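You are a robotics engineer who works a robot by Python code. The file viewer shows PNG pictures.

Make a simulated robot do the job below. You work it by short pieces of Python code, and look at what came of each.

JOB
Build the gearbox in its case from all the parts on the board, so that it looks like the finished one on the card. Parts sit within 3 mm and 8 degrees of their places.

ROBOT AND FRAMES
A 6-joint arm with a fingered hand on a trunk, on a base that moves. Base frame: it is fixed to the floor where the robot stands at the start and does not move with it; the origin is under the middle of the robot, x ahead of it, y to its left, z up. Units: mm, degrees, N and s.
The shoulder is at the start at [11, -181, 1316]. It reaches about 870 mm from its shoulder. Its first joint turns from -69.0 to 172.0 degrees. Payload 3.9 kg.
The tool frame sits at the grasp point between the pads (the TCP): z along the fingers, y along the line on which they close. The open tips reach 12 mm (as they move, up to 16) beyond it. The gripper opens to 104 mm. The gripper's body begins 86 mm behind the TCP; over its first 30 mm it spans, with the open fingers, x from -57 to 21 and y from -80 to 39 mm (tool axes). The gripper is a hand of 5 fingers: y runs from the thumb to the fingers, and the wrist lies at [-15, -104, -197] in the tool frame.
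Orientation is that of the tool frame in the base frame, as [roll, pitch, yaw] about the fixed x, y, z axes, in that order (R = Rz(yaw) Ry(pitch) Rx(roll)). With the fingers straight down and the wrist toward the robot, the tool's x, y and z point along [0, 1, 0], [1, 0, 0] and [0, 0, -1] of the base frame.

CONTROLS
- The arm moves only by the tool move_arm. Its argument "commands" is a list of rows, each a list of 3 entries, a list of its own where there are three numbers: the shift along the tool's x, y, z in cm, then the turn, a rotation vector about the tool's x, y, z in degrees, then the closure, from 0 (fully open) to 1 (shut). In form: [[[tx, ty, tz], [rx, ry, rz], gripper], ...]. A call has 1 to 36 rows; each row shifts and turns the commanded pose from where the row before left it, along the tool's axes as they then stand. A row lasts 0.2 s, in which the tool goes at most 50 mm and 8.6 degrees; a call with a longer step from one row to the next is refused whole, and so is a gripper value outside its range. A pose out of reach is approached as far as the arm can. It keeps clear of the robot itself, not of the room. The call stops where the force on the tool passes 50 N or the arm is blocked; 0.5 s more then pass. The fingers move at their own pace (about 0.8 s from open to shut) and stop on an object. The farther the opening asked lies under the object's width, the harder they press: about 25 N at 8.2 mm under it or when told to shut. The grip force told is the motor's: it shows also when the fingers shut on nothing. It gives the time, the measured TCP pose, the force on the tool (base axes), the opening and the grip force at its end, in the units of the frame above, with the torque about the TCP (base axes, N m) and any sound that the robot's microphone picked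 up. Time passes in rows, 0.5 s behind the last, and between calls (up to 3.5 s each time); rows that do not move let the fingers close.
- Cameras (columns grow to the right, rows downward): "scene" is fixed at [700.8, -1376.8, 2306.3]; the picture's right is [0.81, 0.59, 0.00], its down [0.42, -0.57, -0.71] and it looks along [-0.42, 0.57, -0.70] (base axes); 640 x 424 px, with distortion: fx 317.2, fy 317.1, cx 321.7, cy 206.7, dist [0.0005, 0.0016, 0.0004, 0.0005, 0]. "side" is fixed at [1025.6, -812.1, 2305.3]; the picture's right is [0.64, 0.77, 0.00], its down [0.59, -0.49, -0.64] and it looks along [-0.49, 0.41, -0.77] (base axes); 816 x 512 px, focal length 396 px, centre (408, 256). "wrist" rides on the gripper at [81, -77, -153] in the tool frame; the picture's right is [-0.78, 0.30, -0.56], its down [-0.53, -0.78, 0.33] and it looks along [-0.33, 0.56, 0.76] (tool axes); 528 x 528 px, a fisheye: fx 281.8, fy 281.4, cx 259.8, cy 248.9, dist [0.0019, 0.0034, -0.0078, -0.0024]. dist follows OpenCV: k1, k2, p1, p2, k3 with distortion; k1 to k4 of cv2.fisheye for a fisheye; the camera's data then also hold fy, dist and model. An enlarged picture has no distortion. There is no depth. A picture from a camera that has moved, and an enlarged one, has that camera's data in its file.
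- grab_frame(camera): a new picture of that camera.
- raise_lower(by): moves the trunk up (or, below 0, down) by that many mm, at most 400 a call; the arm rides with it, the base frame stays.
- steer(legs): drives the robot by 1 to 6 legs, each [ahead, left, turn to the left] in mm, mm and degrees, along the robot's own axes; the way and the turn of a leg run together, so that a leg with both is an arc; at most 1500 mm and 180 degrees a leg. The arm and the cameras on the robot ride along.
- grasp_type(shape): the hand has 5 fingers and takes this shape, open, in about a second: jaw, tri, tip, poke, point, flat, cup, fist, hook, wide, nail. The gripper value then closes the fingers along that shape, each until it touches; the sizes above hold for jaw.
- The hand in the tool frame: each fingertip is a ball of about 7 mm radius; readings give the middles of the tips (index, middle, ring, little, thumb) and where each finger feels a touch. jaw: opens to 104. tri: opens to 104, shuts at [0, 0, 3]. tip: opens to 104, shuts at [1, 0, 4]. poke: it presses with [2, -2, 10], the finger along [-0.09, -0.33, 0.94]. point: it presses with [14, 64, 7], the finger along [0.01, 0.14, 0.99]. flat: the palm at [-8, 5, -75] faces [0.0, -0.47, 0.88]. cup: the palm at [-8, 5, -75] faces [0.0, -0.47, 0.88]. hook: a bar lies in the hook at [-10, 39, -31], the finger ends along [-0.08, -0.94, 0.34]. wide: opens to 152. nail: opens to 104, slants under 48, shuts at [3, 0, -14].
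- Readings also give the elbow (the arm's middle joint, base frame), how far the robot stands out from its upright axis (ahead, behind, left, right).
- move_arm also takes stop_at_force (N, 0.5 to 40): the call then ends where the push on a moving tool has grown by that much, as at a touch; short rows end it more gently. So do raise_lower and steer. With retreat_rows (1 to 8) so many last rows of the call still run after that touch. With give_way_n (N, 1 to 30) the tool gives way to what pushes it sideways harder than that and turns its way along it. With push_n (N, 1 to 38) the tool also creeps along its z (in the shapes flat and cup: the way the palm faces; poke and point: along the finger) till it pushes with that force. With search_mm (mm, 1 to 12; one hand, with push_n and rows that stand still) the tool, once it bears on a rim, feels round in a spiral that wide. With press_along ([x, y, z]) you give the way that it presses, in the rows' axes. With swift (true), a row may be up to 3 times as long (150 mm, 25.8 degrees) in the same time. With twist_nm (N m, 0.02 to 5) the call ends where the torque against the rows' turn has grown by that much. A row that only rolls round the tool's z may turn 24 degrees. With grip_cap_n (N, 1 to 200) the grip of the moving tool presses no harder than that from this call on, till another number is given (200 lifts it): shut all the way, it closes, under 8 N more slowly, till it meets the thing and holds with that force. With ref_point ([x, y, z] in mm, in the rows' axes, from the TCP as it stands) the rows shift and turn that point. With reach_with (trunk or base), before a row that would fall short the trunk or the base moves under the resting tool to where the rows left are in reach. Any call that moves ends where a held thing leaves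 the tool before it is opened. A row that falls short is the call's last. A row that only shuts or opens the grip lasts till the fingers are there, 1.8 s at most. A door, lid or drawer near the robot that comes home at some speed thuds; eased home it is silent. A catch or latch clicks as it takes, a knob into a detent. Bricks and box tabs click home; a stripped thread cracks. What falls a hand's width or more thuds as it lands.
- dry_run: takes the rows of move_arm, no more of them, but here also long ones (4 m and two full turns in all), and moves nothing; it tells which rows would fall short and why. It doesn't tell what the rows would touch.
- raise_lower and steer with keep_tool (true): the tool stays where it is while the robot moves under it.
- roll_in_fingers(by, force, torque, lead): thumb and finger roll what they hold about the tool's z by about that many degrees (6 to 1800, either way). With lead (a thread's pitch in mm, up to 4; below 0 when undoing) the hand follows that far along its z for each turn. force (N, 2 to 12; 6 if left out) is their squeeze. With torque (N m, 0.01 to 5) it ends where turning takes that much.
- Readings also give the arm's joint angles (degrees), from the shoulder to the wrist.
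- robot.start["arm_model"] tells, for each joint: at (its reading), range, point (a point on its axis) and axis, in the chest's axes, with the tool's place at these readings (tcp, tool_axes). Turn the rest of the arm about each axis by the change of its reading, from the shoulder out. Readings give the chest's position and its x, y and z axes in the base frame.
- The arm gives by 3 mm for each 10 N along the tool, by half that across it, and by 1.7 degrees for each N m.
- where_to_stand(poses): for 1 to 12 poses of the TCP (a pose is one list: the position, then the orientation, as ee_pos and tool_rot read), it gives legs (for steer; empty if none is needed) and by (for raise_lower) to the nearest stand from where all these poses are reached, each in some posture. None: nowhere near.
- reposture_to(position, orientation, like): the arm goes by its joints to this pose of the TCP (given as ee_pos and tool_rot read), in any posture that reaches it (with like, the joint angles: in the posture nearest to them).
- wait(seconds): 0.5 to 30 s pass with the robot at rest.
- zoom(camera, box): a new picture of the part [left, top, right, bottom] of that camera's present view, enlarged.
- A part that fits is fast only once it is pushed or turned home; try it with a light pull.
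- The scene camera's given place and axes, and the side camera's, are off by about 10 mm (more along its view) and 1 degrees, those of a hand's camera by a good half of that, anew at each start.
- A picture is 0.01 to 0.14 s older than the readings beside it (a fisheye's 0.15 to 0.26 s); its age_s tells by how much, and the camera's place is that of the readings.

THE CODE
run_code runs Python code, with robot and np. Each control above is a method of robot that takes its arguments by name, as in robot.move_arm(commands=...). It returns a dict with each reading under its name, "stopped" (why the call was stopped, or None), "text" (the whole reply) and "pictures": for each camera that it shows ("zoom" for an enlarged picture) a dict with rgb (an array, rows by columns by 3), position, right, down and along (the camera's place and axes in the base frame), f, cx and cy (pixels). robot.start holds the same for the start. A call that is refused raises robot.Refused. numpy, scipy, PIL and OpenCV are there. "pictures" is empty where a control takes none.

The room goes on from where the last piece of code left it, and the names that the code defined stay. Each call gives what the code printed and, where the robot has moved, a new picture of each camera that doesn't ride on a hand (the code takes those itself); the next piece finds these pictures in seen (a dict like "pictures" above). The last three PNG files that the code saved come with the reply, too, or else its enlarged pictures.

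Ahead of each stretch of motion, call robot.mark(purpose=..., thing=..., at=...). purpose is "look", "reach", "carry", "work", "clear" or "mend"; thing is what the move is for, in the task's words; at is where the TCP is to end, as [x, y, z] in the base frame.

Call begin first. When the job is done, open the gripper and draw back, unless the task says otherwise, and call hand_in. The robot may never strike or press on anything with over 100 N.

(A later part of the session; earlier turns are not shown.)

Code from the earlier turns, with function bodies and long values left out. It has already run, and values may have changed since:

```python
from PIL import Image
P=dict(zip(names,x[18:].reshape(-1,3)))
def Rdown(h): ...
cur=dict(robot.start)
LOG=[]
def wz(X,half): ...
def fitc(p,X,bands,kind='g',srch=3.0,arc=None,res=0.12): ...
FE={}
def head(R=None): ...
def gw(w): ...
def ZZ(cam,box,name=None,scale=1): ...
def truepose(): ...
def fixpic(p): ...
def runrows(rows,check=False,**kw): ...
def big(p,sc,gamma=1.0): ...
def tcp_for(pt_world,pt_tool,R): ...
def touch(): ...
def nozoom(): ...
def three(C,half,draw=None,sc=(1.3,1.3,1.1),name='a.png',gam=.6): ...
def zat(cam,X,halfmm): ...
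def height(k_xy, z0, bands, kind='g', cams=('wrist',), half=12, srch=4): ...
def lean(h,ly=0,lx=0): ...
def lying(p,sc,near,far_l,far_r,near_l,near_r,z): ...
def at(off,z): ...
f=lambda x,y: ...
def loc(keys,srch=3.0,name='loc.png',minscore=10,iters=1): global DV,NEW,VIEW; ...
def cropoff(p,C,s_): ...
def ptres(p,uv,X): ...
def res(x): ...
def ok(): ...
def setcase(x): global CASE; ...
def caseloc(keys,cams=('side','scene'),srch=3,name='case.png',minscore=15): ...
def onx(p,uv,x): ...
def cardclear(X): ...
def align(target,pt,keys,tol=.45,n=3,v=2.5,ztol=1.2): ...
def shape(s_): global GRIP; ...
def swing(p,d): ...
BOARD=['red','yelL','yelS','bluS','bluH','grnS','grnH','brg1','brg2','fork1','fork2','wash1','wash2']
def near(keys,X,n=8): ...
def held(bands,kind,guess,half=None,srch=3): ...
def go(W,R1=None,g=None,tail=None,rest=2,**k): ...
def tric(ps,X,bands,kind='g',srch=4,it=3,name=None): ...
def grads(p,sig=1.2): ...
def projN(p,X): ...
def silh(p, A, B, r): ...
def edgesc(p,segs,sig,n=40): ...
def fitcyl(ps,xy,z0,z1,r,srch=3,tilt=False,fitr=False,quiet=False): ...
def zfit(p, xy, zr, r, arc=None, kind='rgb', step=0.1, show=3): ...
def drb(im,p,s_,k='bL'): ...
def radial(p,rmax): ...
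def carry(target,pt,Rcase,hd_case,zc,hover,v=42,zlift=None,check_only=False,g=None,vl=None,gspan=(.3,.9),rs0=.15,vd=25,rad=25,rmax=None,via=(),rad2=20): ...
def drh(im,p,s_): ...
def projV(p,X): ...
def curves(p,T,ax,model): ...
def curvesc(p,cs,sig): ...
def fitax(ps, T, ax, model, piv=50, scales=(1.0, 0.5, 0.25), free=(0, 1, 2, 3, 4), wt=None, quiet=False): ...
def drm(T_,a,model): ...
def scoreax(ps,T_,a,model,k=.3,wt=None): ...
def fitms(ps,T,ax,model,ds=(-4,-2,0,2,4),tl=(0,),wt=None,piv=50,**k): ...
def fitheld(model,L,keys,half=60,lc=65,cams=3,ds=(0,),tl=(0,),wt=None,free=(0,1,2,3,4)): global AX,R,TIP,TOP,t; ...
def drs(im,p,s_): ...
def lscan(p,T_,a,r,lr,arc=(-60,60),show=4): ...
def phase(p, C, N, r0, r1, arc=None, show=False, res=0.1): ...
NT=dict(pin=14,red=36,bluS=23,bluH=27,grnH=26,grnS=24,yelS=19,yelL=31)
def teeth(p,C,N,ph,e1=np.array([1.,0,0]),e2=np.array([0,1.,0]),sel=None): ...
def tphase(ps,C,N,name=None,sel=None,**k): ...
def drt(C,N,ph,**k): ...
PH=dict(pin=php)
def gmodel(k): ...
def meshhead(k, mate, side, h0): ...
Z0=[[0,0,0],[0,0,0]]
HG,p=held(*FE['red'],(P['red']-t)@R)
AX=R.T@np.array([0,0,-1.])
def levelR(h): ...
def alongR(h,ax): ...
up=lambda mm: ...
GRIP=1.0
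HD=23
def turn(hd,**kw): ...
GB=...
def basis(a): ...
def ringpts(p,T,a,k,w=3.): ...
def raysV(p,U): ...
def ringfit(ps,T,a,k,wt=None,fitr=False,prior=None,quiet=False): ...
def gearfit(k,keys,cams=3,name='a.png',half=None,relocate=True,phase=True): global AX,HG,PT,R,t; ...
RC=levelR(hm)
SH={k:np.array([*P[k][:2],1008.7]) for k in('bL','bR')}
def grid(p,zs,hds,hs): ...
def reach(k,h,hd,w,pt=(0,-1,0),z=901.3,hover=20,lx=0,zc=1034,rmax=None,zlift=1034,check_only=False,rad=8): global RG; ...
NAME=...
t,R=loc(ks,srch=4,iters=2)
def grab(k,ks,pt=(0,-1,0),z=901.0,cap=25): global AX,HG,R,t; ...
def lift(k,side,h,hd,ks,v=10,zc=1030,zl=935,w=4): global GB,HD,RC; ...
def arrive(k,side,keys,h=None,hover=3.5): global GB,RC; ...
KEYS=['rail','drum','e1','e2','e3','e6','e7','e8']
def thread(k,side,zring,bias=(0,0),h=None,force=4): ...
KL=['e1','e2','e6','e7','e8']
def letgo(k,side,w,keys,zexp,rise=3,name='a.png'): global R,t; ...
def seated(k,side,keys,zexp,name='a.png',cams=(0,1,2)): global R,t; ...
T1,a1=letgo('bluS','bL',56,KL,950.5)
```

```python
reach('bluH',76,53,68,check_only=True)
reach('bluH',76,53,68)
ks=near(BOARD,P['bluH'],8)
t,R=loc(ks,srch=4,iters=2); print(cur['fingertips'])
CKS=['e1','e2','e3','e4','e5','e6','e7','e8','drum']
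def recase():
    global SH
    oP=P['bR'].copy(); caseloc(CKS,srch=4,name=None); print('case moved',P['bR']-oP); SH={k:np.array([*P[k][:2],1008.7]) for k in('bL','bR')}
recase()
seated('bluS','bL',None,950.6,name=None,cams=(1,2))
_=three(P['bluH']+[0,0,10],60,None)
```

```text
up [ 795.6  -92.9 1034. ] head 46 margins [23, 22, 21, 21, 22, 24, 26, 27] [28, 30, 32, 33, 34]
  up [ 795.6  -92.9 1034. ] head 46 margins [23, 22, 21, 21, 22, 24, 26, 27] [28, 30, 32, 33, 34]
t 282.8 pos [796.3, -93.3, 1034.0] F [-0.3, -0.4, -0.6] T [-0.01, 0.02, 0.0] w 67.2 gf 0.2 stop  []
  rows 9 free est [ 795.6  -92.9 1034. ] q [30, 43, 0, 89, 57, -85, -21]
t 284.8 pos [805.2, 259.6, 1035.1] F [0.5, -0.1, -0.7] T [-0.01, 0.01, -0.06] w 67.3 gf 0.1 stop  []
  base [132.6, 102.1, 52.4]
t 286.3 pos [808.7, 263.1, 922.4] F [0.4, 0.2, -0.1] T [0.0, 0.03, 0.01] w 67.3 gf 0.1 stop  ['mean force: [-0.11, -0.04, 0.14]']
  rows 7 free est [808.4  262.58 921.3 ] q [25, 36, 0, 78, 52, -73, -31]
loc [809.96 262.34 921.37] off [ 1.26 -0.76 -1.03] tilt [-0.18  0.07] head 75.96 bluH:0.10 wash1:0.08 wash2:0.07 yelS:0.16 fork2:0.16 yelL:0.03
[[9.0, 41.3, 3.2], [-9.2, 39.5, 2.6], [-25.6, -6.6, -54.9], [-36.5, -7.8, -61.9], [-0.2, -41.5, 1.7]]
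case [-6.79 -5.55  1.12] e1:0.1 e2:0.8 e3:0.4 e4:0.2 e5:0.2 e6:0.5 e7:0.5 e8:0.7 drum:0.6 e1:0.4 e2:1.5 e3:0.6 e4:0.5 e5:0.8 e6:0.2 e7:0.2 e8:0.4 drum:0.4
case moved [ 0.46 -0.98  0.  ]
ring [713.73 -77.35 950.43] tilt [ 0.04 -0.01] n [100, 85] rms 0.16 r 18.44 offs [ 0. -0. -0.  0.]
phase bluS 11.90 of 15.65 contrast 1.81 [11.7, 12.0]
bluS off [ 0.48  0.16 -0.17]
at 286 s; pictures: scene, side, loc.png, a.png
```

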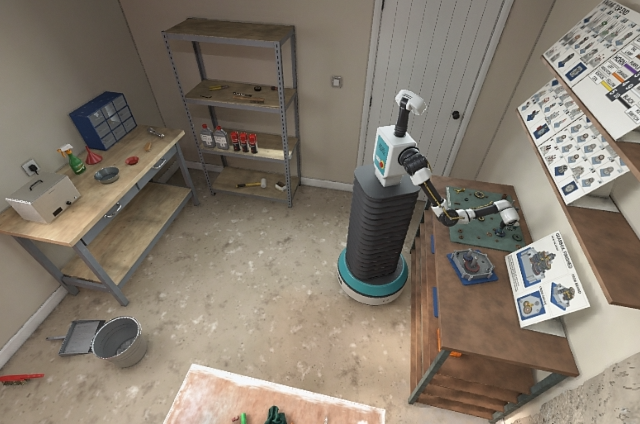

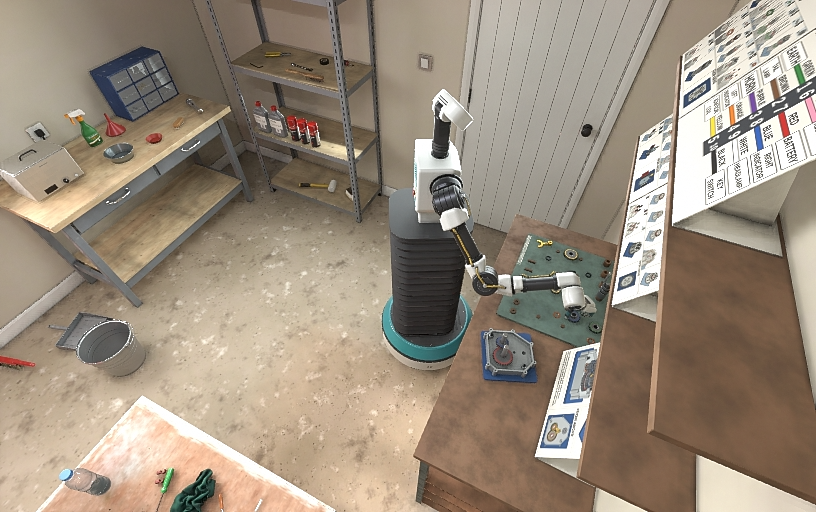

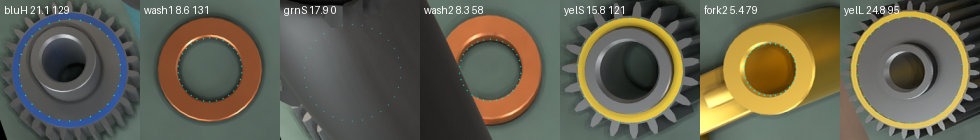

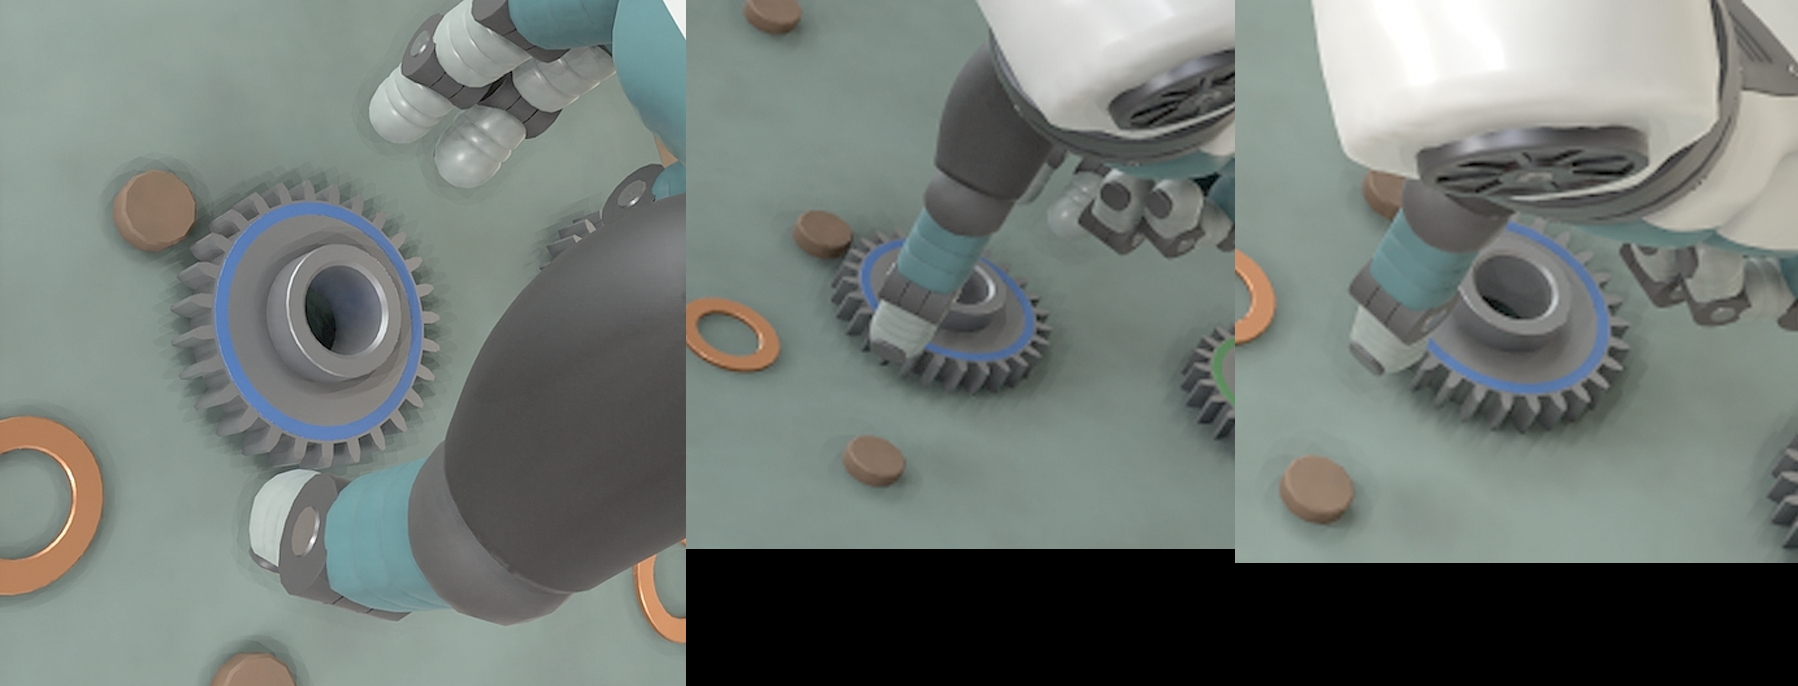

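```python
def grab(k,ks,pt=(0,-1,0),z=900.8,cap=25):
    global HG,AX,t,R
    t,R=truepose(); pit=360/NT[k]; pg=fixpic(wz(P[k],NT[k]+12)); Y,rb,s_,vis=fitc(pg,P[k],*FE[k],srch=2); ph=tphase([pg],Y+[0,0,.1],NT[k],k)
    h=ph+pit/2-180; h+=pit*np.round((head(R)-h)/pit); print('heading',head(R),'->',h); R1=Rdown(h)
    tg=tcp_for(Y,pt,R1); tg[2]=z
    go([[tg[0],tg[1],t[2]-8],tg],R1,rspan=(0,.5),v=5,v0=4,v1=3,rad=3,kw=dict(stop_at_force=4),rest=2)
    t,R=loc(ks,name=None); e=(P[k]-t)@R; print('gear in tool',e,cur['fingertips'])
    assert t[2]<903.2 and np.linalg.norm(e[:2]-np.array(pt[:2]))<2.5
    dx=float(np.clip(e[0]-pt[0],-1.5,1.5))/10
    runrows([[[dx,0,0],[0,0,0],GRIP]]*(abs(dx)>.07)+[Z0+[1.0],Z0+[1.0]],grip_cap_n=cap,push_n=3); ok(); print(cur['fingertips'])
    HG=np.array([e[0],e[1],e[2]]); AX=R.T@np.array([0,0,-1.])
    if k in BOARD: BOARD.remove(k)
    return gearfit(k,[q for q in ks if q!=k])
ks=['bluH','wash1','wash2','yelS','fork2','yelL','grnH']
T1,a1,ph=grab('bluH',ks,cap=22)
print(meshhead('bluH','bluS','R',45))
```

```text
phase bluH 0.39 of 13.33 contrast 2.57 [0.4]
heading 75.95997088009126 -> 80.39211686139885
t 287.9 pos [807.1, 262.4, 900.3] F [-0.4, -0.7, 2.1] T [0.02, 0.01, 0.01] w 67.3 gf 0.0 stop  ['mean force: [-0.24, -0.2, 0.55]', 'touch: [-, [-12.0, 39.7, 12.5], -, -, -]']
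  rows 7 free est [808.26 262.67 900.8 ] q [26, 35, 0, 73, 54, -72, -38]
loc [807.38 263.43 901.24] off [0.28 1.03 0.94] tilt [-0.08  0.22] head 80.18 bluH:0.05 wash1:0.08 wash2:0.01 yelS:0.20 fork2:0.14 yelL:0.00
gear in tool [-1.08 -1.65 -0.93] [[9.0, 41.3, 3.2], [-9.3, 39.8, 3.7], [-25.6, -6.6, -54.9], [-36.5, -7.8, -61.9], [-0.2, -41.5, 1.7]]
t 289.6 pos [806.8, 262.2, 902.6] F [-1.4, -0.4, 2.9] T [0.04, 0.03, 0.02] w 47.3 gf 22.0 stop  ['mean force: [0.01, 0.49, 3.35]', 'touch: [[7.2, 27.6, 3.9], [-8.3, 28.2, 4.7], -, -, [1.3, -29.8, 3.1]]']
  rows 3 NOT free est [807.07 263.23 903.53] head 80.3 q [26, 35, 0, 73, 54, -72, -39]
[[9.5, 30.5, 4.7], [-8.4, 32.2, 3.8], [-24.8, -6.7, -59.4], [-36.0, -8.3, -65.0], [-1.1, -32.6, 2.9]]
loc [808.4  262.5  901.47] off [ 1.6   0.3  -1.13] tilt [0.29 0.03] head 80.17 wash1:0.02 wash2:0.01 yelS:0.16 fork2:0.14 yelL:0.02
ring [807.96 261.47 902.24] tilt [-0.11 -0.11] n [111, 71, 43] rms 0.47 r 22.44 offs [-0.  -0.   0.7  0.4  0.8  0.5]
phase bluH 0.07 of 13.33 contrast 1.81 [0.0]
HG [ 0.25 -1.09 -0.77] AX [ 0.38 -0.21] PT 13.23
43.123908882198265
at 290 s; pictures: scene, side, a.png
```

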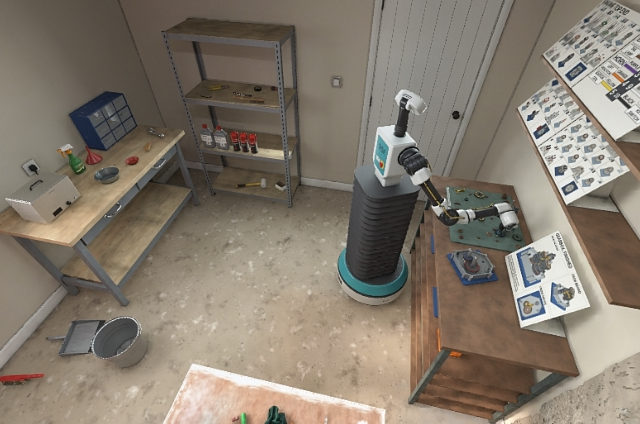

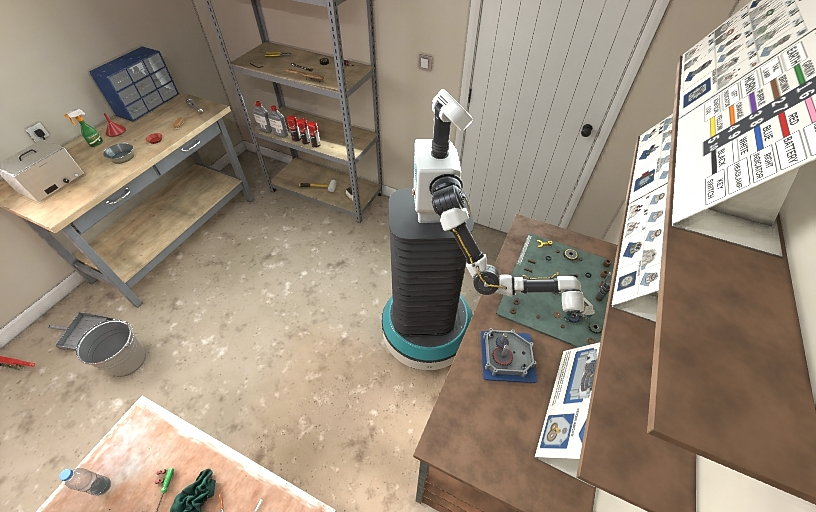

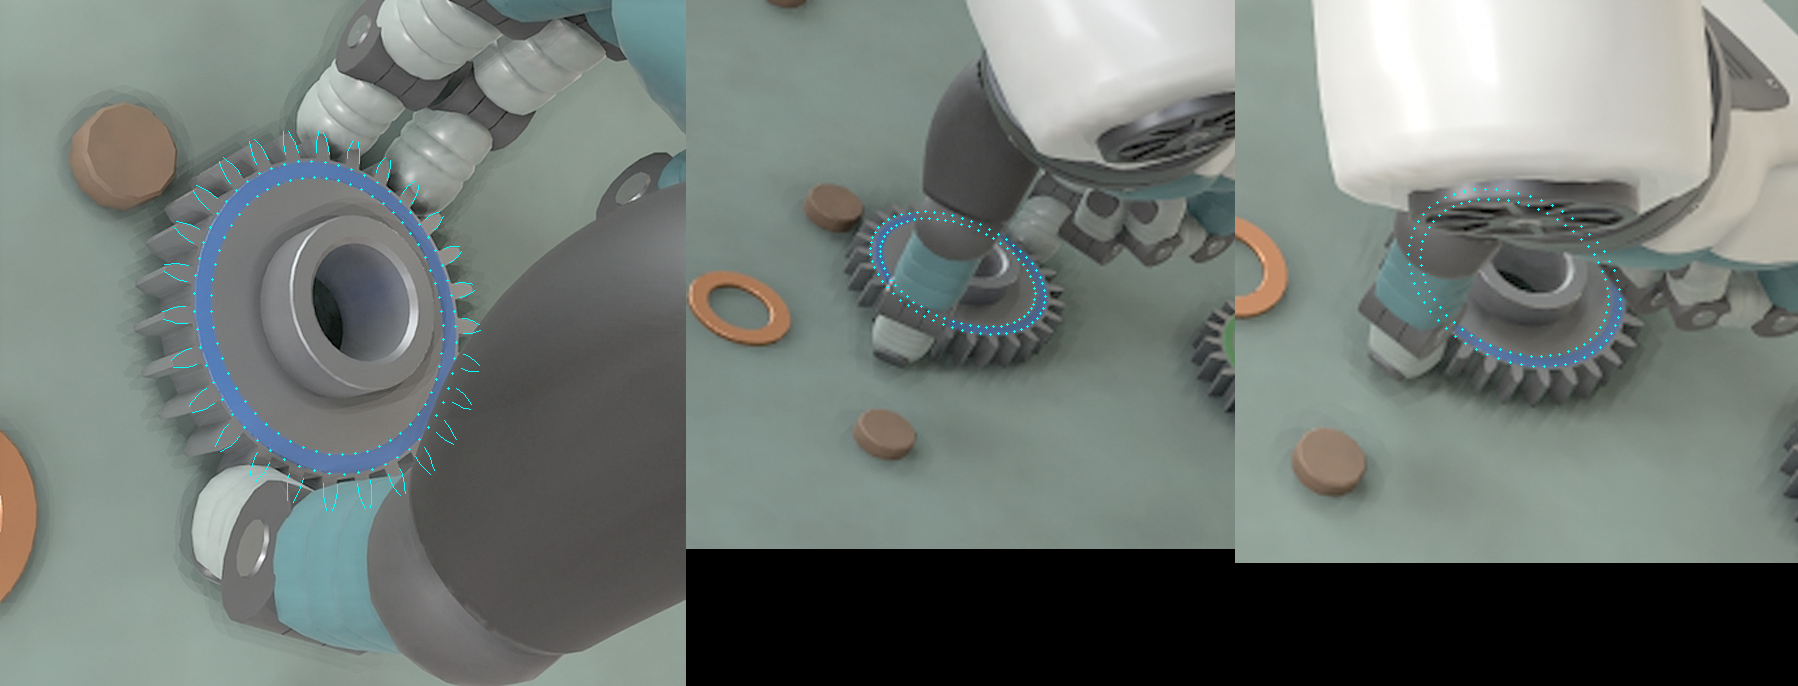

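```python
hm=meshhead('bluH','bluS','R',45)
T1,a1,ph=lift('bluH','bR',hm,22,['wash1','wash2','yelS','fork2','yelL','grnH','grnS'],v=11)
if abs(HG[2])<1.5:
    T1,a1,ph=arrive('bluH','bR',KEYS,h=meshhead('bluH','bluS','R',hm))
```

```text
[ 773.55  230.82 1030.  ] [36, 34, 29, 25, 22, 20] [21, 24, 26, 27]
t 293.0 pos [774.2, 231.5, 1030.7] F [-0.6, 0.6, -2.0] T [-0.01, -0.03, -0.01] w 44.6 gf 22.4 stop  ['mean force: [-0.21, -0.07, -1.29]', 'touch: [[7.9, 26.9, 4.1], [-8.2, 28.2, 4.5], -, -, [-0.2, -27.8, 3.2]]']
  rows 16 free est [ 773.55  230.82 1030.  ] q [16, 53, 0, 102, 62, -77, -10]
loc [ 774.41  231.47 1030.33] off [ 0.21 -0.03 -0.37] tilt [0.48 0.14] head 73.75 wash1:0.12 yelS:0.07 fork2:0.08 yelL:0.04 grnH:0.08 grnS:0.30
ring [ 774.58  230.87 1030.83] tilt [-0.93  0.18] n [111, 58, 52] rms 0.37 r 22.44 offs [-0.   0.  -0.  -0.3  0.2 -0. ]
phase bluH 5.63 of 13.33 contrast 1.48 [5.6]
HG [-0.33 -0.53 -0.5 ] AX [ 1.36 -0.36] PT 11.88
slip [-0.59  0.56  0.27]
t 295.1 pos [750.2, -112.0, 1030.8] F [0.3, -0.9, -2.5] T [-0.01, 0.02, 0.0] w 44.5 gf 22.5 stop  ['touch: [[8.7, 27.2, 4.3], [-7.6, 27.9, 3.4], -, -, [0.2, -28.4, 2.7]]']
  base [135.8, 106.3, 22.1]
t 296.1 pos [749.7, -110.7, 1023.9] F [0.6, 0.2, -2.2] T [-0.01, 0.01, 0.02] w 44.5 gf 22.1 stop  ['mean force: [0.1, -0.3, -2.03]', 'touch: [[8.2, 26.7, 3.6], [-8.6, 28.1, 4.5], -, -, [-0.5, -28.0, 3.1]]']
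  rows 5 free est [ 749.8  -111.19 1023.49] q [16, 52, 0, 102, 62, -76, -12]
loc [ 750.02 -111.54 1023.77] off [ 0.32 -0.84 -0.13] tilt [ 1.29 -0.79] head 44.49 drum:0.01 e1:0.14 e2:0.08 e3:0.12 e6:0.08 e7:0.07 e8:0.13
loc [ 750.02 -111.54 1023.76] off [ 0.32 -0.84 -0.14] tilt [ 1.29 -0.79] head 44.49 drum:0.01 e1:0.14 e2:0.08 e3:0.11 e6:0.08 e7:0.07 e8:0.14
ring [ 750.84 -112.98 1023.74] tilt [-0.57  0.31] n [105, 87, 55] rms 0.38 r 22.44 offs [-0.   0.   0.5 -0.   0.5 -0. ]
phase bluH 1.36 of 13.33 contrast 1.65 [1.3]
HG [-1.6  -0.42  0.06] AX [ 2.09 -0.56] PT 10.20
slip [-1.27  0.11  0.56] bore off [ 1.08 -1.12  3.24]
at 296 s; pictures: scene, side, loc.png, a.png
```

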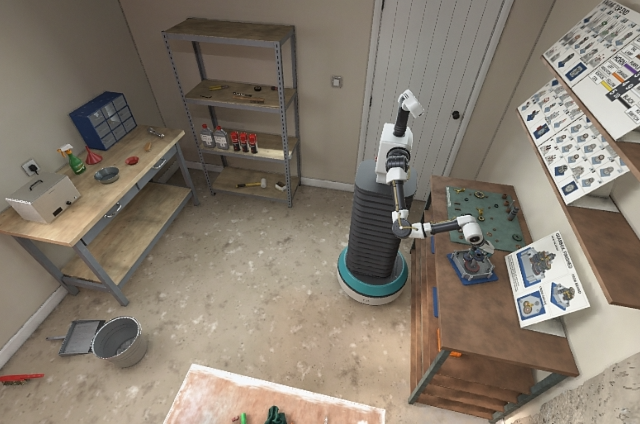

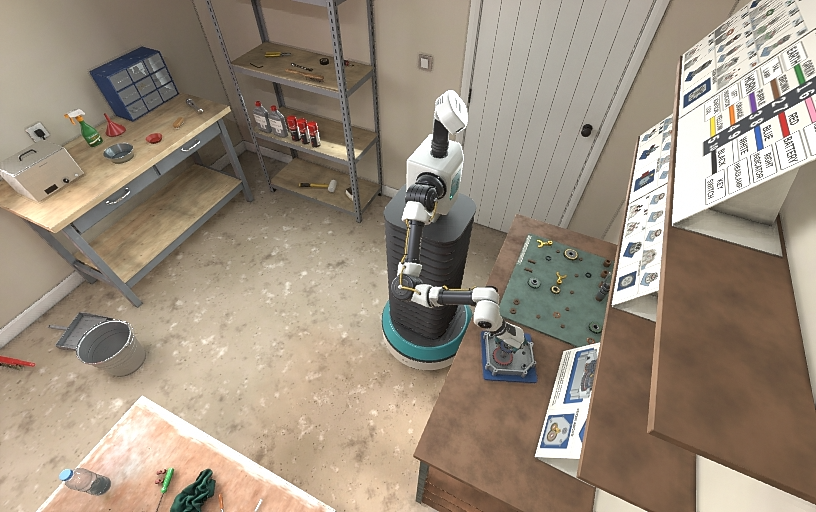

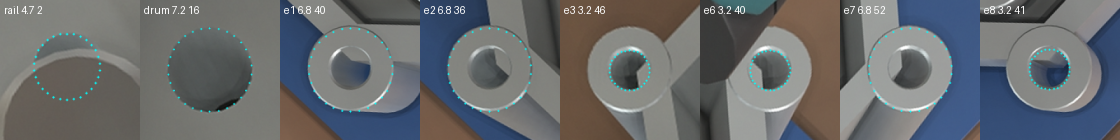

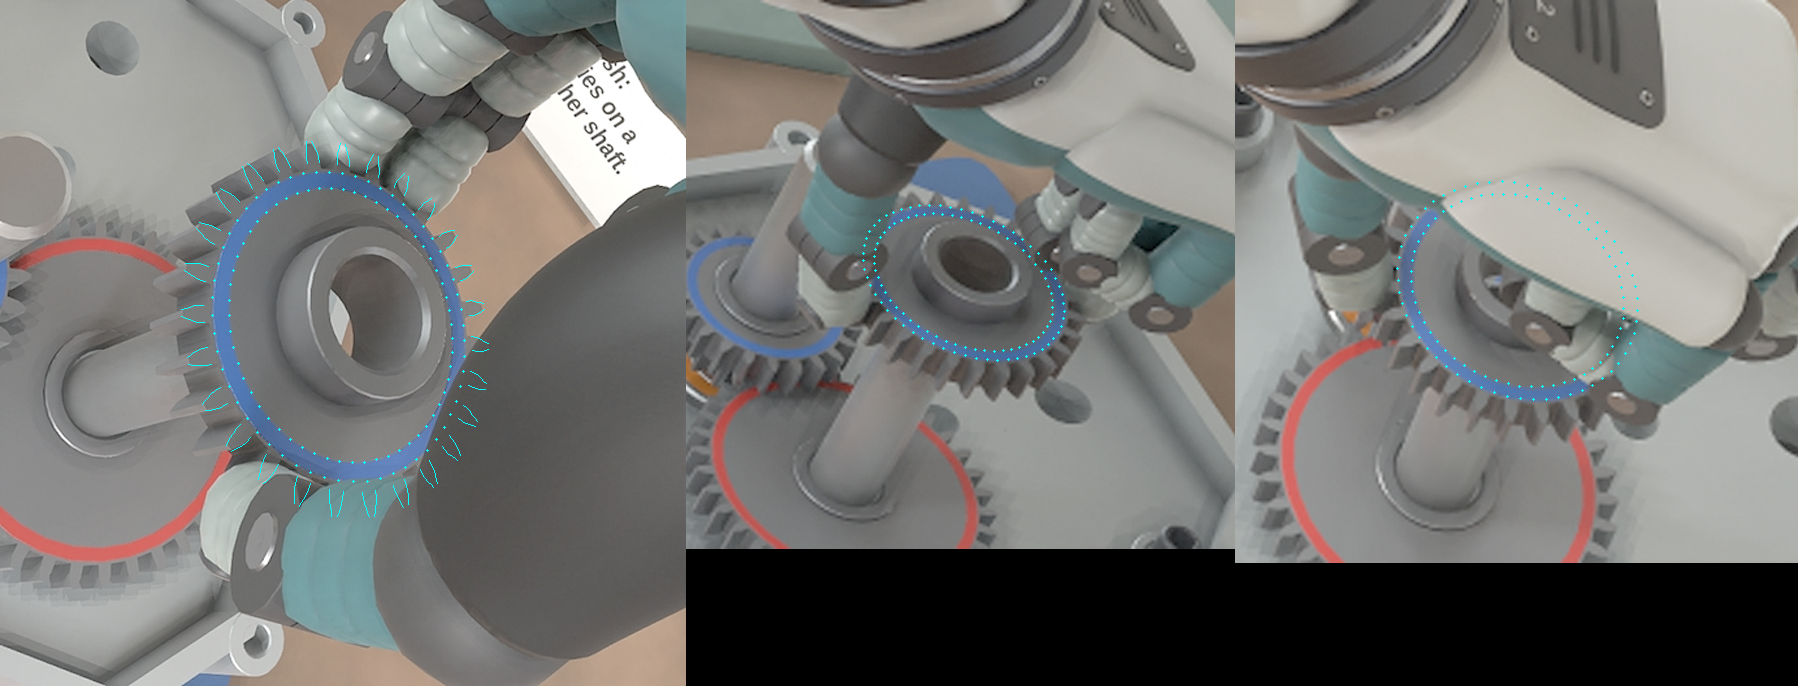

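```python
hm=meshhead('bluH','bluS','R',head(R))+1.3
thread('bluH','bR',964.5,bias=(-.3,.3),h=hm)
KR=['drum','e1','e2','e3','e6','e7','e8']
T1,a1,ph=gearfit('bluH',KR); print(T1-P['bR'],head(R),meshhead('bluH','bluS','R',head(R)))
```

```text
t 299.3 pos [747.3, -109.2, 963.6] F [0.0, -0.5, -2.2] T [-0.01, 0.01, 0.02] w 43.8 gf 22.0 stop  ['mean force: [0.28, -0.67, -2.01]', 'touch: [[8.0, 26.8, 3.8], [-10.0, 26.6, 4.2], -, -, [-0.2, -29.2, 3.3]]']
  rows 15 free est [ 748.6  -110.25  964.51] q [13, 47, 0, 98, 59, -72, -20]
loc [ 748.89 -109.03  964.79] off [1.59 0.17 1.19] tilt [ 1.93 -0.71] head 47.39 e1:0.16 e2:0.06 e3:0.15 e6:0.33 e7:0.02 e8:0.15
ring [ 749.79 -110.75  964.66] tilt [ 0.31 -0.03] n [79, 74, 53] rms 0.40 r 22.44 offs [-0.   0.   0.5 -0.4  0.6 -0.2]
phase bluH 3.44 of 13.33 contrast 1.46 [3.3]
HG [-1.82 -0.66  0.18] AX [ 1.65 -0.59] PT 9.38
[ 0.15  1.04 45.94] 47.38533980528528 46.97292150693468
at 299 s; pictures: scene, side, a.png
```

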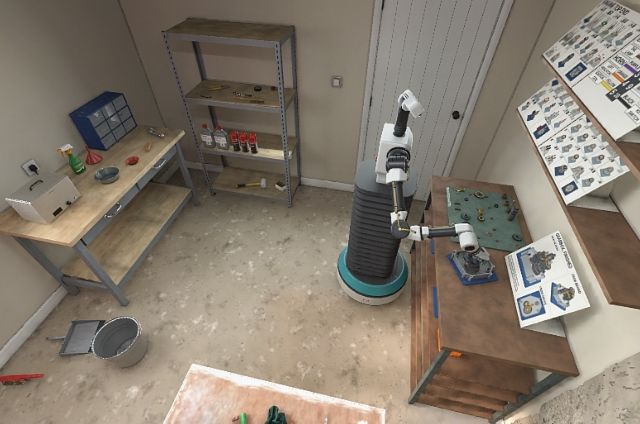

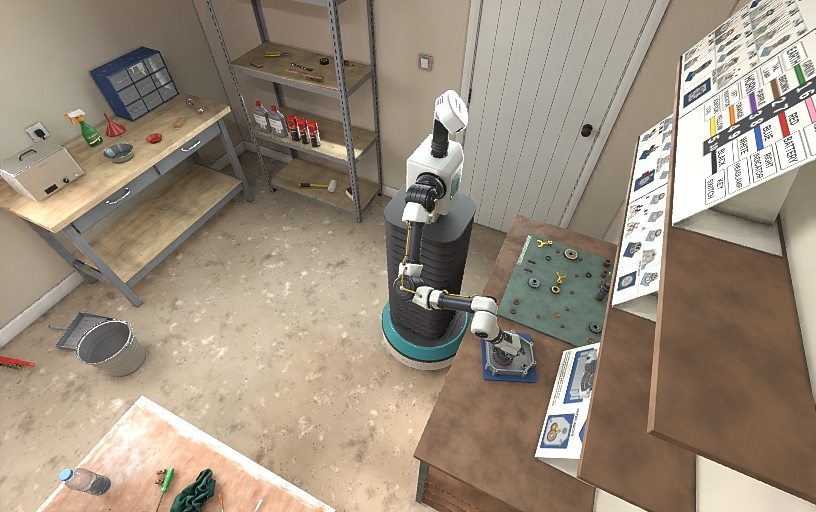

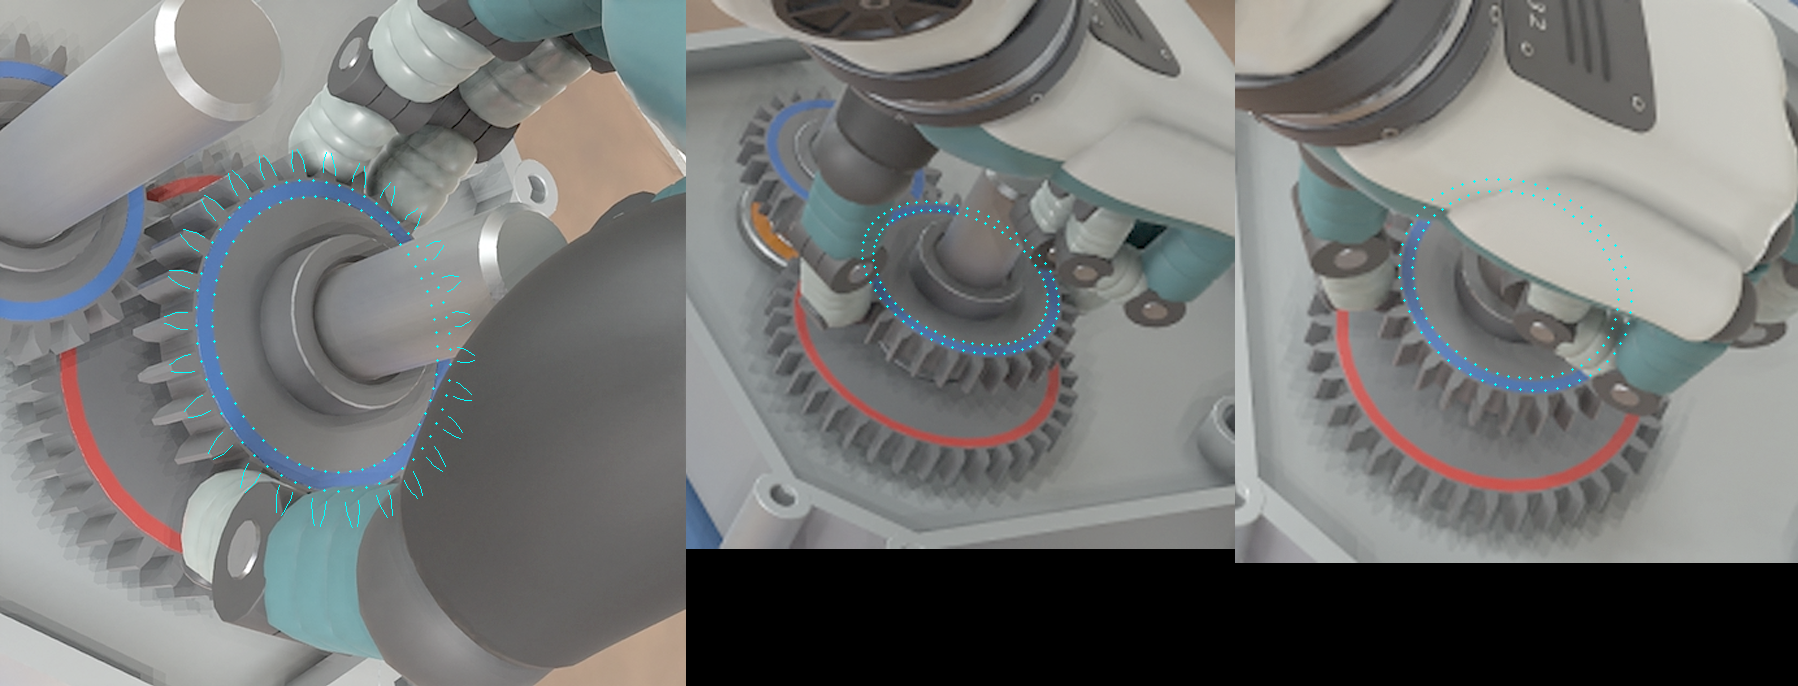

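```python
def intomesh(k,mate,side,zring,force=3.5):
    hm=meshhead(k,mate,side,head(R)); RC=levelR(hm); z0=(t+R@HG)[2]
    a_=tcp_for([*P[side][:2],z0-1],HG,RC); b_=tcp_for([*P[side][:2],zring],HG,RC)
    robot.mark(purpose='work',thing=NAME[k],at=np.round(b_,1).tolist())
    go([a_,b_],RC,rspan=(0,.15),v=3.5,v0=1.5,v1=3,w=1.5,rad=.5,kw=dict(stop_at_force=force),rest=1)
intomesh('bluH','bluS','R',953)
if cur['stopped'] is None:
    T1,a1=letgo('bluH','bR',64,KR,950.6)
else: gearfit('bluH',KR)
```

```text
Traceback (most recent call last):
  File "code170", line 6, in <module>
    intomesh('bluH','bluS','R',953)
    ~~~~~~~~^^^^^^^^^^^^^^^^^^^^^^^
  File "code170", line 3, in intomesh
    a_=tcp_for([*P[side][:2],z0-1],HG,RC); b_=tcp_for([*P[side][:2],zring],HG,RC)
                 ~^^^^^^
KeyError: 'R'
at 299 s; pictures: none, as the robot has not moved
```

```python
def intomesh(k,mate,side,zring,force=3.5):
    hm=meshhead(k,mate,side[1],head(R)); RC=levelR(hm); z0=(t+R@HG)[2]
    a_=tcp_for([*P[side][:2],z0-1],HG,RC); b_=tcp_for([*P[side][:2],zring],HG,RC)
    robot.mark(purpose='work',thing=NAME[k],at=np.round(b_,1).tolist())
    go([a_,b_],RC,rspan=(0,.15),v=3.5,v0=1.5,v1=3,w=1.5,rad=.5,kw=dict(stop_at_force=force),rest=1)
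intomesh('bluH','bluS','bR',953)
if cur['stopped'] is None:
    T1,a1=letgo('bluH','bR',64,KR,950.6)
else: gearfit('bluH',KR)
```

```text
t 300.8 pos [748.2, -109.9, 952.8] F [0.1, -0.1, -1.7] T [0.03, 0.0, -0.01] w 42.8 gf 22.2 stop  ['touch: [[8.8, 26.3, 4.2], [-9.8, 26.9, 4.0], -, -, [0.2, -28.8, 3.0]]']
  rows 5 free est [ 748.75 -110.06  953.13] q [13, 46, 0, 96, 58, -71, -21]
t 302.6 pos [748.3, -109.4, 955.0] F [0.7, -0.1, 0.2] T [0.01, -0.04, 0.0] w 64.7 gf 0.1 stop  ['mean force: [-0.09, 0.2, -0.03]']
  rows 4 free est [ 748.75 -110.06  956.13] head 47.0 q [13, 46, 0, 96, 58, -71, -21]
loc [ 748.21 -109.99  956.05] off [-0.09 -0.59  1.05] tilt [ 1.35 -0.93] head 46.85 e1:0.12 e2:0.05 e3:0.13 e7:0.14 e8:0.16
ring [ 750.18 -112.04  950.57] tilt [-0.07 -0.06] n [102, 91, 57] rms 0.42 r 22.44 offs [-0.   0.   0.7 -0.3  0.7 -0.2]
phase bluH 12.09 of 13.33 contrast 1.67 [12.0]
bluH off [ 0.54 -0.25 -0.03]
at 303 s; pictures: scene, side, a.png
```

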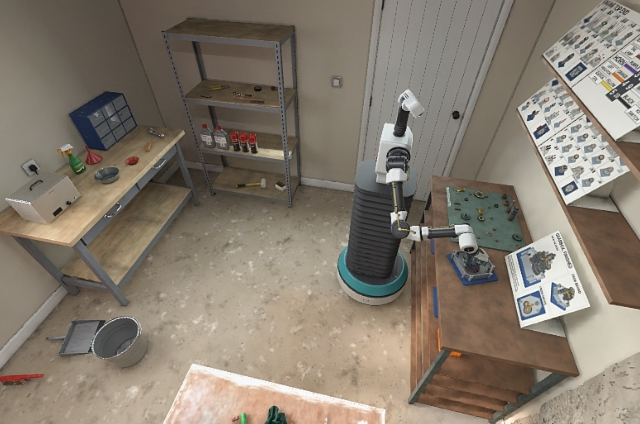

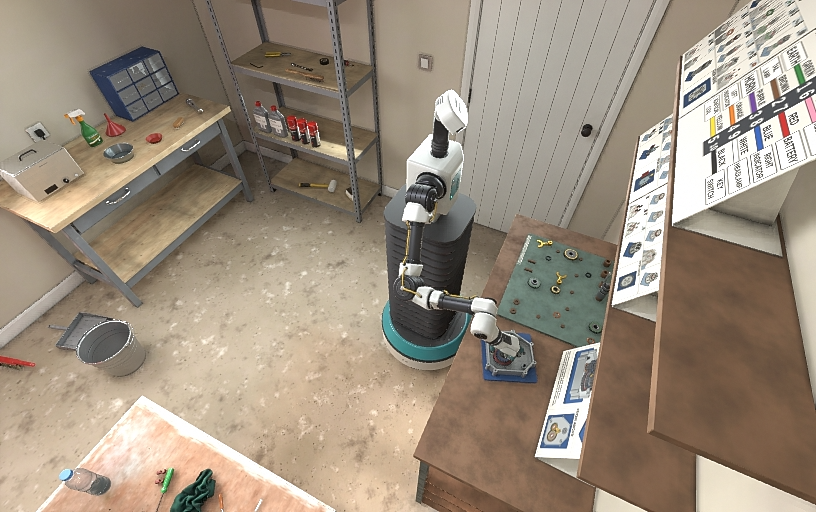

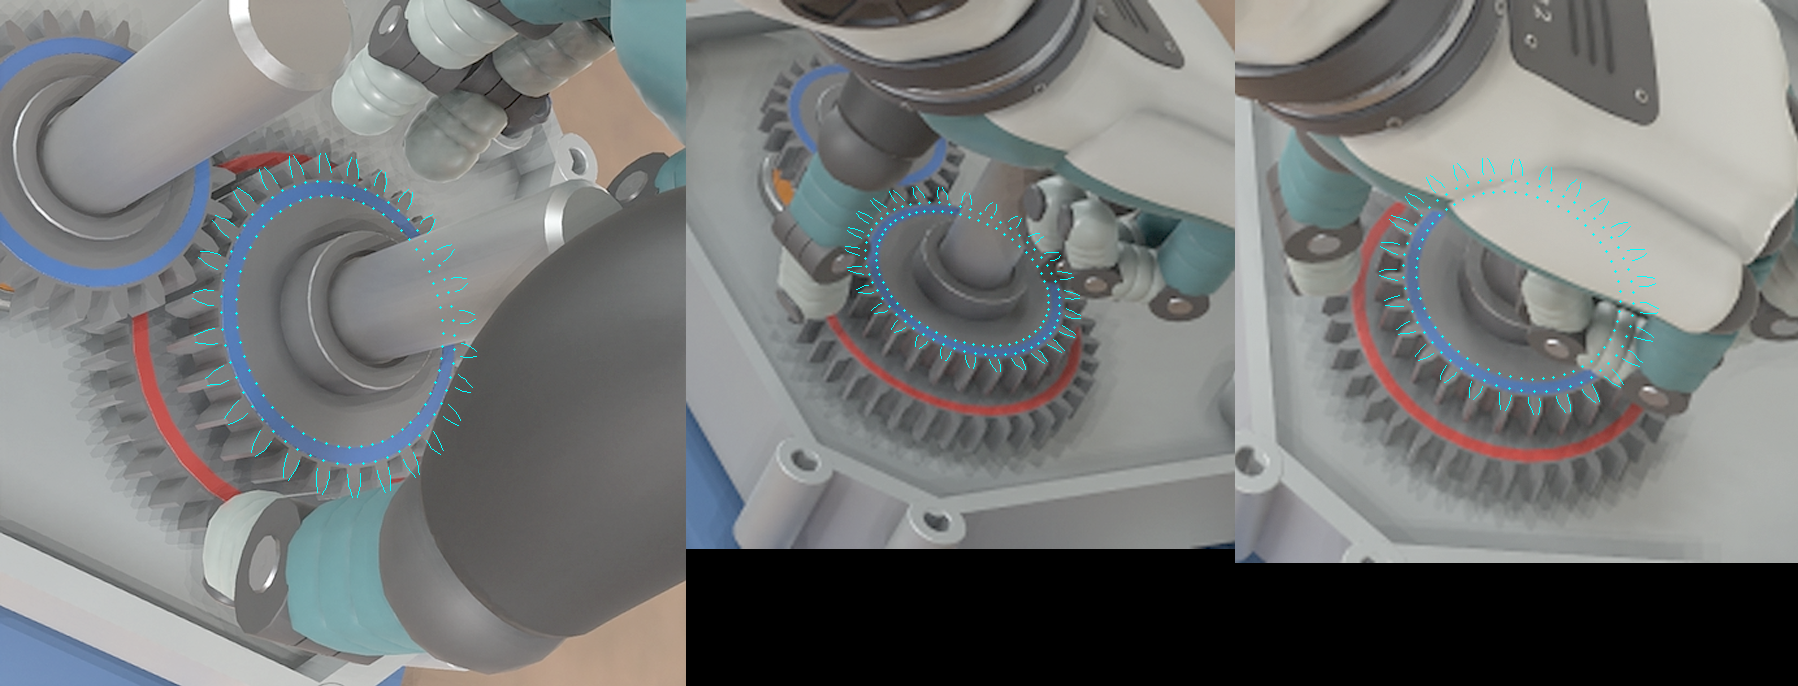

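```python
for L in LOG:
    if L.get('shape') in('nail','tip') and 'fingertips' in L: print(L['time_s'],L['shape'],L['gripper_width'],L['fingertips'])
p=ZZ('scene',[505,230,590,330]); Image.fromarray(big(p,2.2,1.)).save('b.png')
```

```text
24.3 tip 94.3 [[2.6, 52.2, 5.1], [-8.8, -5.0, -47.6], [-25.0, -5.2, -59.2], [-37.4, -7.8, -64.1], [-0.4, -54.5, 2.4]]
28.5 tip 22.6 [[-0.6, 18.8, 3.7], [-8.7, -3.7, -46.9], [-24.5, -7.0, -54.7], [-37.0, -8.4, -60.6], [0.2, -20.3, 2.5]]
30.5 tip 0.0 [[4.3, 5.8, 5.6], [-8.6, -4.1, -50.1], [-24.8, -7.0, -57.4], [-36.4, -8.3, -64.0], [-1.2, -12.9, 3.2]]
31.6 tip 3.5 [[1.1, 7.2, 5.5], [-9.0, -1.7, -59.1], [-25.5, -5.0, -65.8], [-37.9, -6.1, -70.1], [0.1, -12.2, 3.0]]
36.0 tip 3.5 [[1.1, 7.2, 5.5], [-9.0, -1.7, -59.1], [-25.6, -3.2, -65.5], [-37.9, -6.1, -70.1], [0.1, -12.2, 3.0]]
36.9 tip 3.5 [[1.1, 7.2, 5.5], [-9.0, -1.7, -59.1], [-25.6, -3.2, -65.5], [-37.9, -6.1, -70.1], [0.1, -12.2, 3.0]]
38.9 tip 5.7 [[1.1, 7.2, 5.5], [-9.0, -1.7, -59.1], [-25.6, -3.2, -65.5], [-37.9, -6.1, -70.1], [0.9, -10.5, 2.0]]
40.8 tip 25.6 [[0.4, 20.8, 4.1], [-7.5, -4.2, -46.4], [-25.2, -6.0, -56.0], [-35.8, -7.8, -61.6], [0.1, -21.8, 2.9]]
43.8 tip 25.9 [[0.4, 20.8, 4.1], [-7.5, -4.2, -46.4], [-25.5, -7.0, -55.2], [-37.4, -9.3, -61.9], [0.1, -21.8, 2.9]]
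45.6 tip 25.8 [[0.4, 20.8, 4.1], [-7.5, -4.2, -46.4], [-25.5, -7.0, -55.2], [-37.4, -9.3, -61.9], [0.1, -21.8, 2.9]]
46.9 tip 17.7 [[1.2, 14.1, 4.5], [-7.7, -3.5, -53.0], [-25.2, -7.6, -59.5], [-35.6, -7.9, -66.9], [-0.3, -17.8, 2.9]]
48.1 tip 0.7 [[1.5, 7.8, 4.4], [-8.6, -4.7, -46.4], [-25.8, -7.2, -55.2], [-36.1, -7.6, -62.2], [0.1, -8.2, 3.8]]
50.4 tip 0.0 [[2.1, 4.0, 3.9], [-9.1, -4.7, -51.1], [-24.6, -6.4, -60.2], [-36.7, -8.1, -65.3], [-1.7, -5.5, 3.4]]
53.0 tip 0.0 [[2.1, 4.0, 3.9], [-8.3, -5.0, -53.3], [-25.8, -6.3, -61.2], [-36.9, -7.6, -65.5], [-2.6, -6.2, 3.8]]
57.1 tip 17.3 [[-0.4, 15.5, 4.3], [-9.0, -4.0, -47.0], [-24.3, -6.6, -54.4], [-36.3, -8.0, -62.2], [0.5, -17.8, 2.7]]
59.1 tip 18.3 [[0.1, 16.8, 4.1], [-9.0, -4.0, -47.0], [-24.3, -6.6, -54.4], [-36.3, -8.0, -62.2], [0.5, -17.8, 2.7]]
60.0 tip 2.2 [[0.5, 10.1, 5.3], [-9.0, -4.0, -47.0], [-24.3, -6.6, -54.4], [-36.3, -8.0, -62.2], [-0.7, -10.2, 3.3]]
61.3 tip 3.3 [[1.9, 3.8, 2.9], [-9.1, -2.6, -56.4], [-25.7, -6.2, -63.3], [-36.5, -5.5, -68.7], [0.1, -4.9, 2.0]]
62.2 tip 0.0 [[2.1, 5.4, 3.2], [-8.6, -3.6, -51.9], [-24.8, -7.1, -60.2], [-36.1, -7.5, -65.4], [0.8, -3.5, 1.8]]
63.1 nail 92.2 [[0.2, 48.3, 5.1], [-8.5, -3.3, -48.0], [-25.6, -7.0, -57.5], [-35.7, -9.5, -63.8], [-0.1, -52.3, 3.7]]
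69.4 nail 24.2 [[2.2, 17.8, -14.8], [-7.3, -3.7, -47.1], [-24.9, -7.0, -54.9], [-37.1, -7.4, -61.7], [2.7, -21.1, -15.4]]
71.2 nail 20.6 [[3.3, 17.1, -13.9], [-8.8, -3.6, -47.6], [-24.9, -7.0, -54.9], [-36.8, -8.3, -61.3], [2.5, -18.6, -15.1]]
72.5 nail 7.5 [[4.4, 9.0, -15.2], [-9.1, -3.9, -51.6], [-24.5, -7.3, -59.4], [-36.0, -8.0, -64.8], [2.5, -12.6, -15.7]]
73.4 nail 4.2 [[4.3, 8.1, -13.3], [-9.3, -2.1, -56.8], [-24.7, -4.7, -64.1], [-35.9, -6.0, -69.1], [3.4, -11.7, -14.8]]
76.4 nail 4.1 [[4.3, 8.1, -13.3], [-9.3, -2.1, -56.8], [-24.7, -4.7, -64.1], [-35.9, -6.0, -69.1], [3.4, -11.7, -14.8]]
77.8 nail 3.7 [[4.3, 8.1, -13.3], [-9.3, -2.1, -56.8], [-24.7, -4.7, -64.1], [-35.9, -6.0, -69.1], [2.3, -12.2, -13.5]]
80.8 nail 19.5 [[2.0, 17.7, -13.4], [-7.8, -3.6, -46.9], [-24.8, -6.6, -55.7], [-36.5, -8.7, -62.2], [2.4, -18.2, -14.2]]
81.7 tip 94.7 [[0.5, 55.7, 3.0], [-7.8, -3.6, -46.9], [-24.8, -6.6, -55.7], [-36.5, -8.7, -62.2], [1.3, -57.6, 1.8]]
83.4 tip 23.2 [[0.8, 15.3, 4.5], [-8.7, -4.2, -47.9], [-24.8, -6.6, -55.7], [-36.5, -8.7, -62.2], [0.0, -20.5, 3.6]]
84.5 tip 20.6 [[0.1, 17.1, 3.9], [-8.6, -4.7, -46.5], [-24.7, -7.0, -55.6], [-36.0, -8.5, -60.9], [1.1, -18.1, 2.5]]
86.1 tip 9.5 [[0.9, 10.3, 4.0], [-8.1, -4.0, -53.2], [-25.2, -7.6, -60.2], [-36.1, -7.3, -65.8], [-0.3, -11.1, 2.5]]
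87.1 tip 9.1 [[0.9, 10.3, 4.0], [-8.1, -4.0, -53.2], [-25.2, -7.6, -60.2], [-36.4, -6.8, -66.5], [-0.3, -11.1, 2.5]]
91.8 tip 8.9 [[0.9, 10.3, 4.0], [-8.7, -2.4, -54.5], [-25.3, -5.7, -61.8], [-36.4, -6.8, -66.5], [0.0, -11.3, 1.9]]
92.5 tip 8.9 [[0.9, 10.3, 4.0], [-8.7, -2.4, -54.5], [-25.3, -5.7, -61.8], [-36.4, -6.8, -66.5], [0.0, -11.3, 1.9]]
93.2 tip 8.9 [[0.9, 10.3, 4.0], [-8.7, -2.4, -54.5], [-25.3, -5.7, -61.8], [-36.4, -6.8, -66.5], [0.0, -11.3, 1.9]]
93.9 tip 8.9 [[0.9, 10.3, 4.0], [-8.7, -2.4, -54.5], [-25.3, -5.7, -61.8], [-36.4, -6.8, -66.5], [0.0, -11.3, 1.9]]
95.5 tip 9.0 [[0.9, 10.3, 4.0], [-8.7, -2.4, -54.5], [-25.3, -5.7, -61.8], [-36.4, -6.8, -66.5], [0.0, -11.3, 1.9]]
96.8 tip 20.9 [[0.3, 16.8, 4.5], [-9.1, -3.4, -50.0], [-25.2, -6.8, -56.4], [-36.4, -8.0, -63.5], [-0.1, -16.9, 3.3]]
99.2 tip 45.5 [[0.6, 30.0, 3.9], [-8.9, -4.3, -46.8], [-24.9, -6.8, -55.1], [-36.4, -8.0, -62.4], [-0.1, -30.5, 3.0]]
at 303 s; pictures: b.png
```

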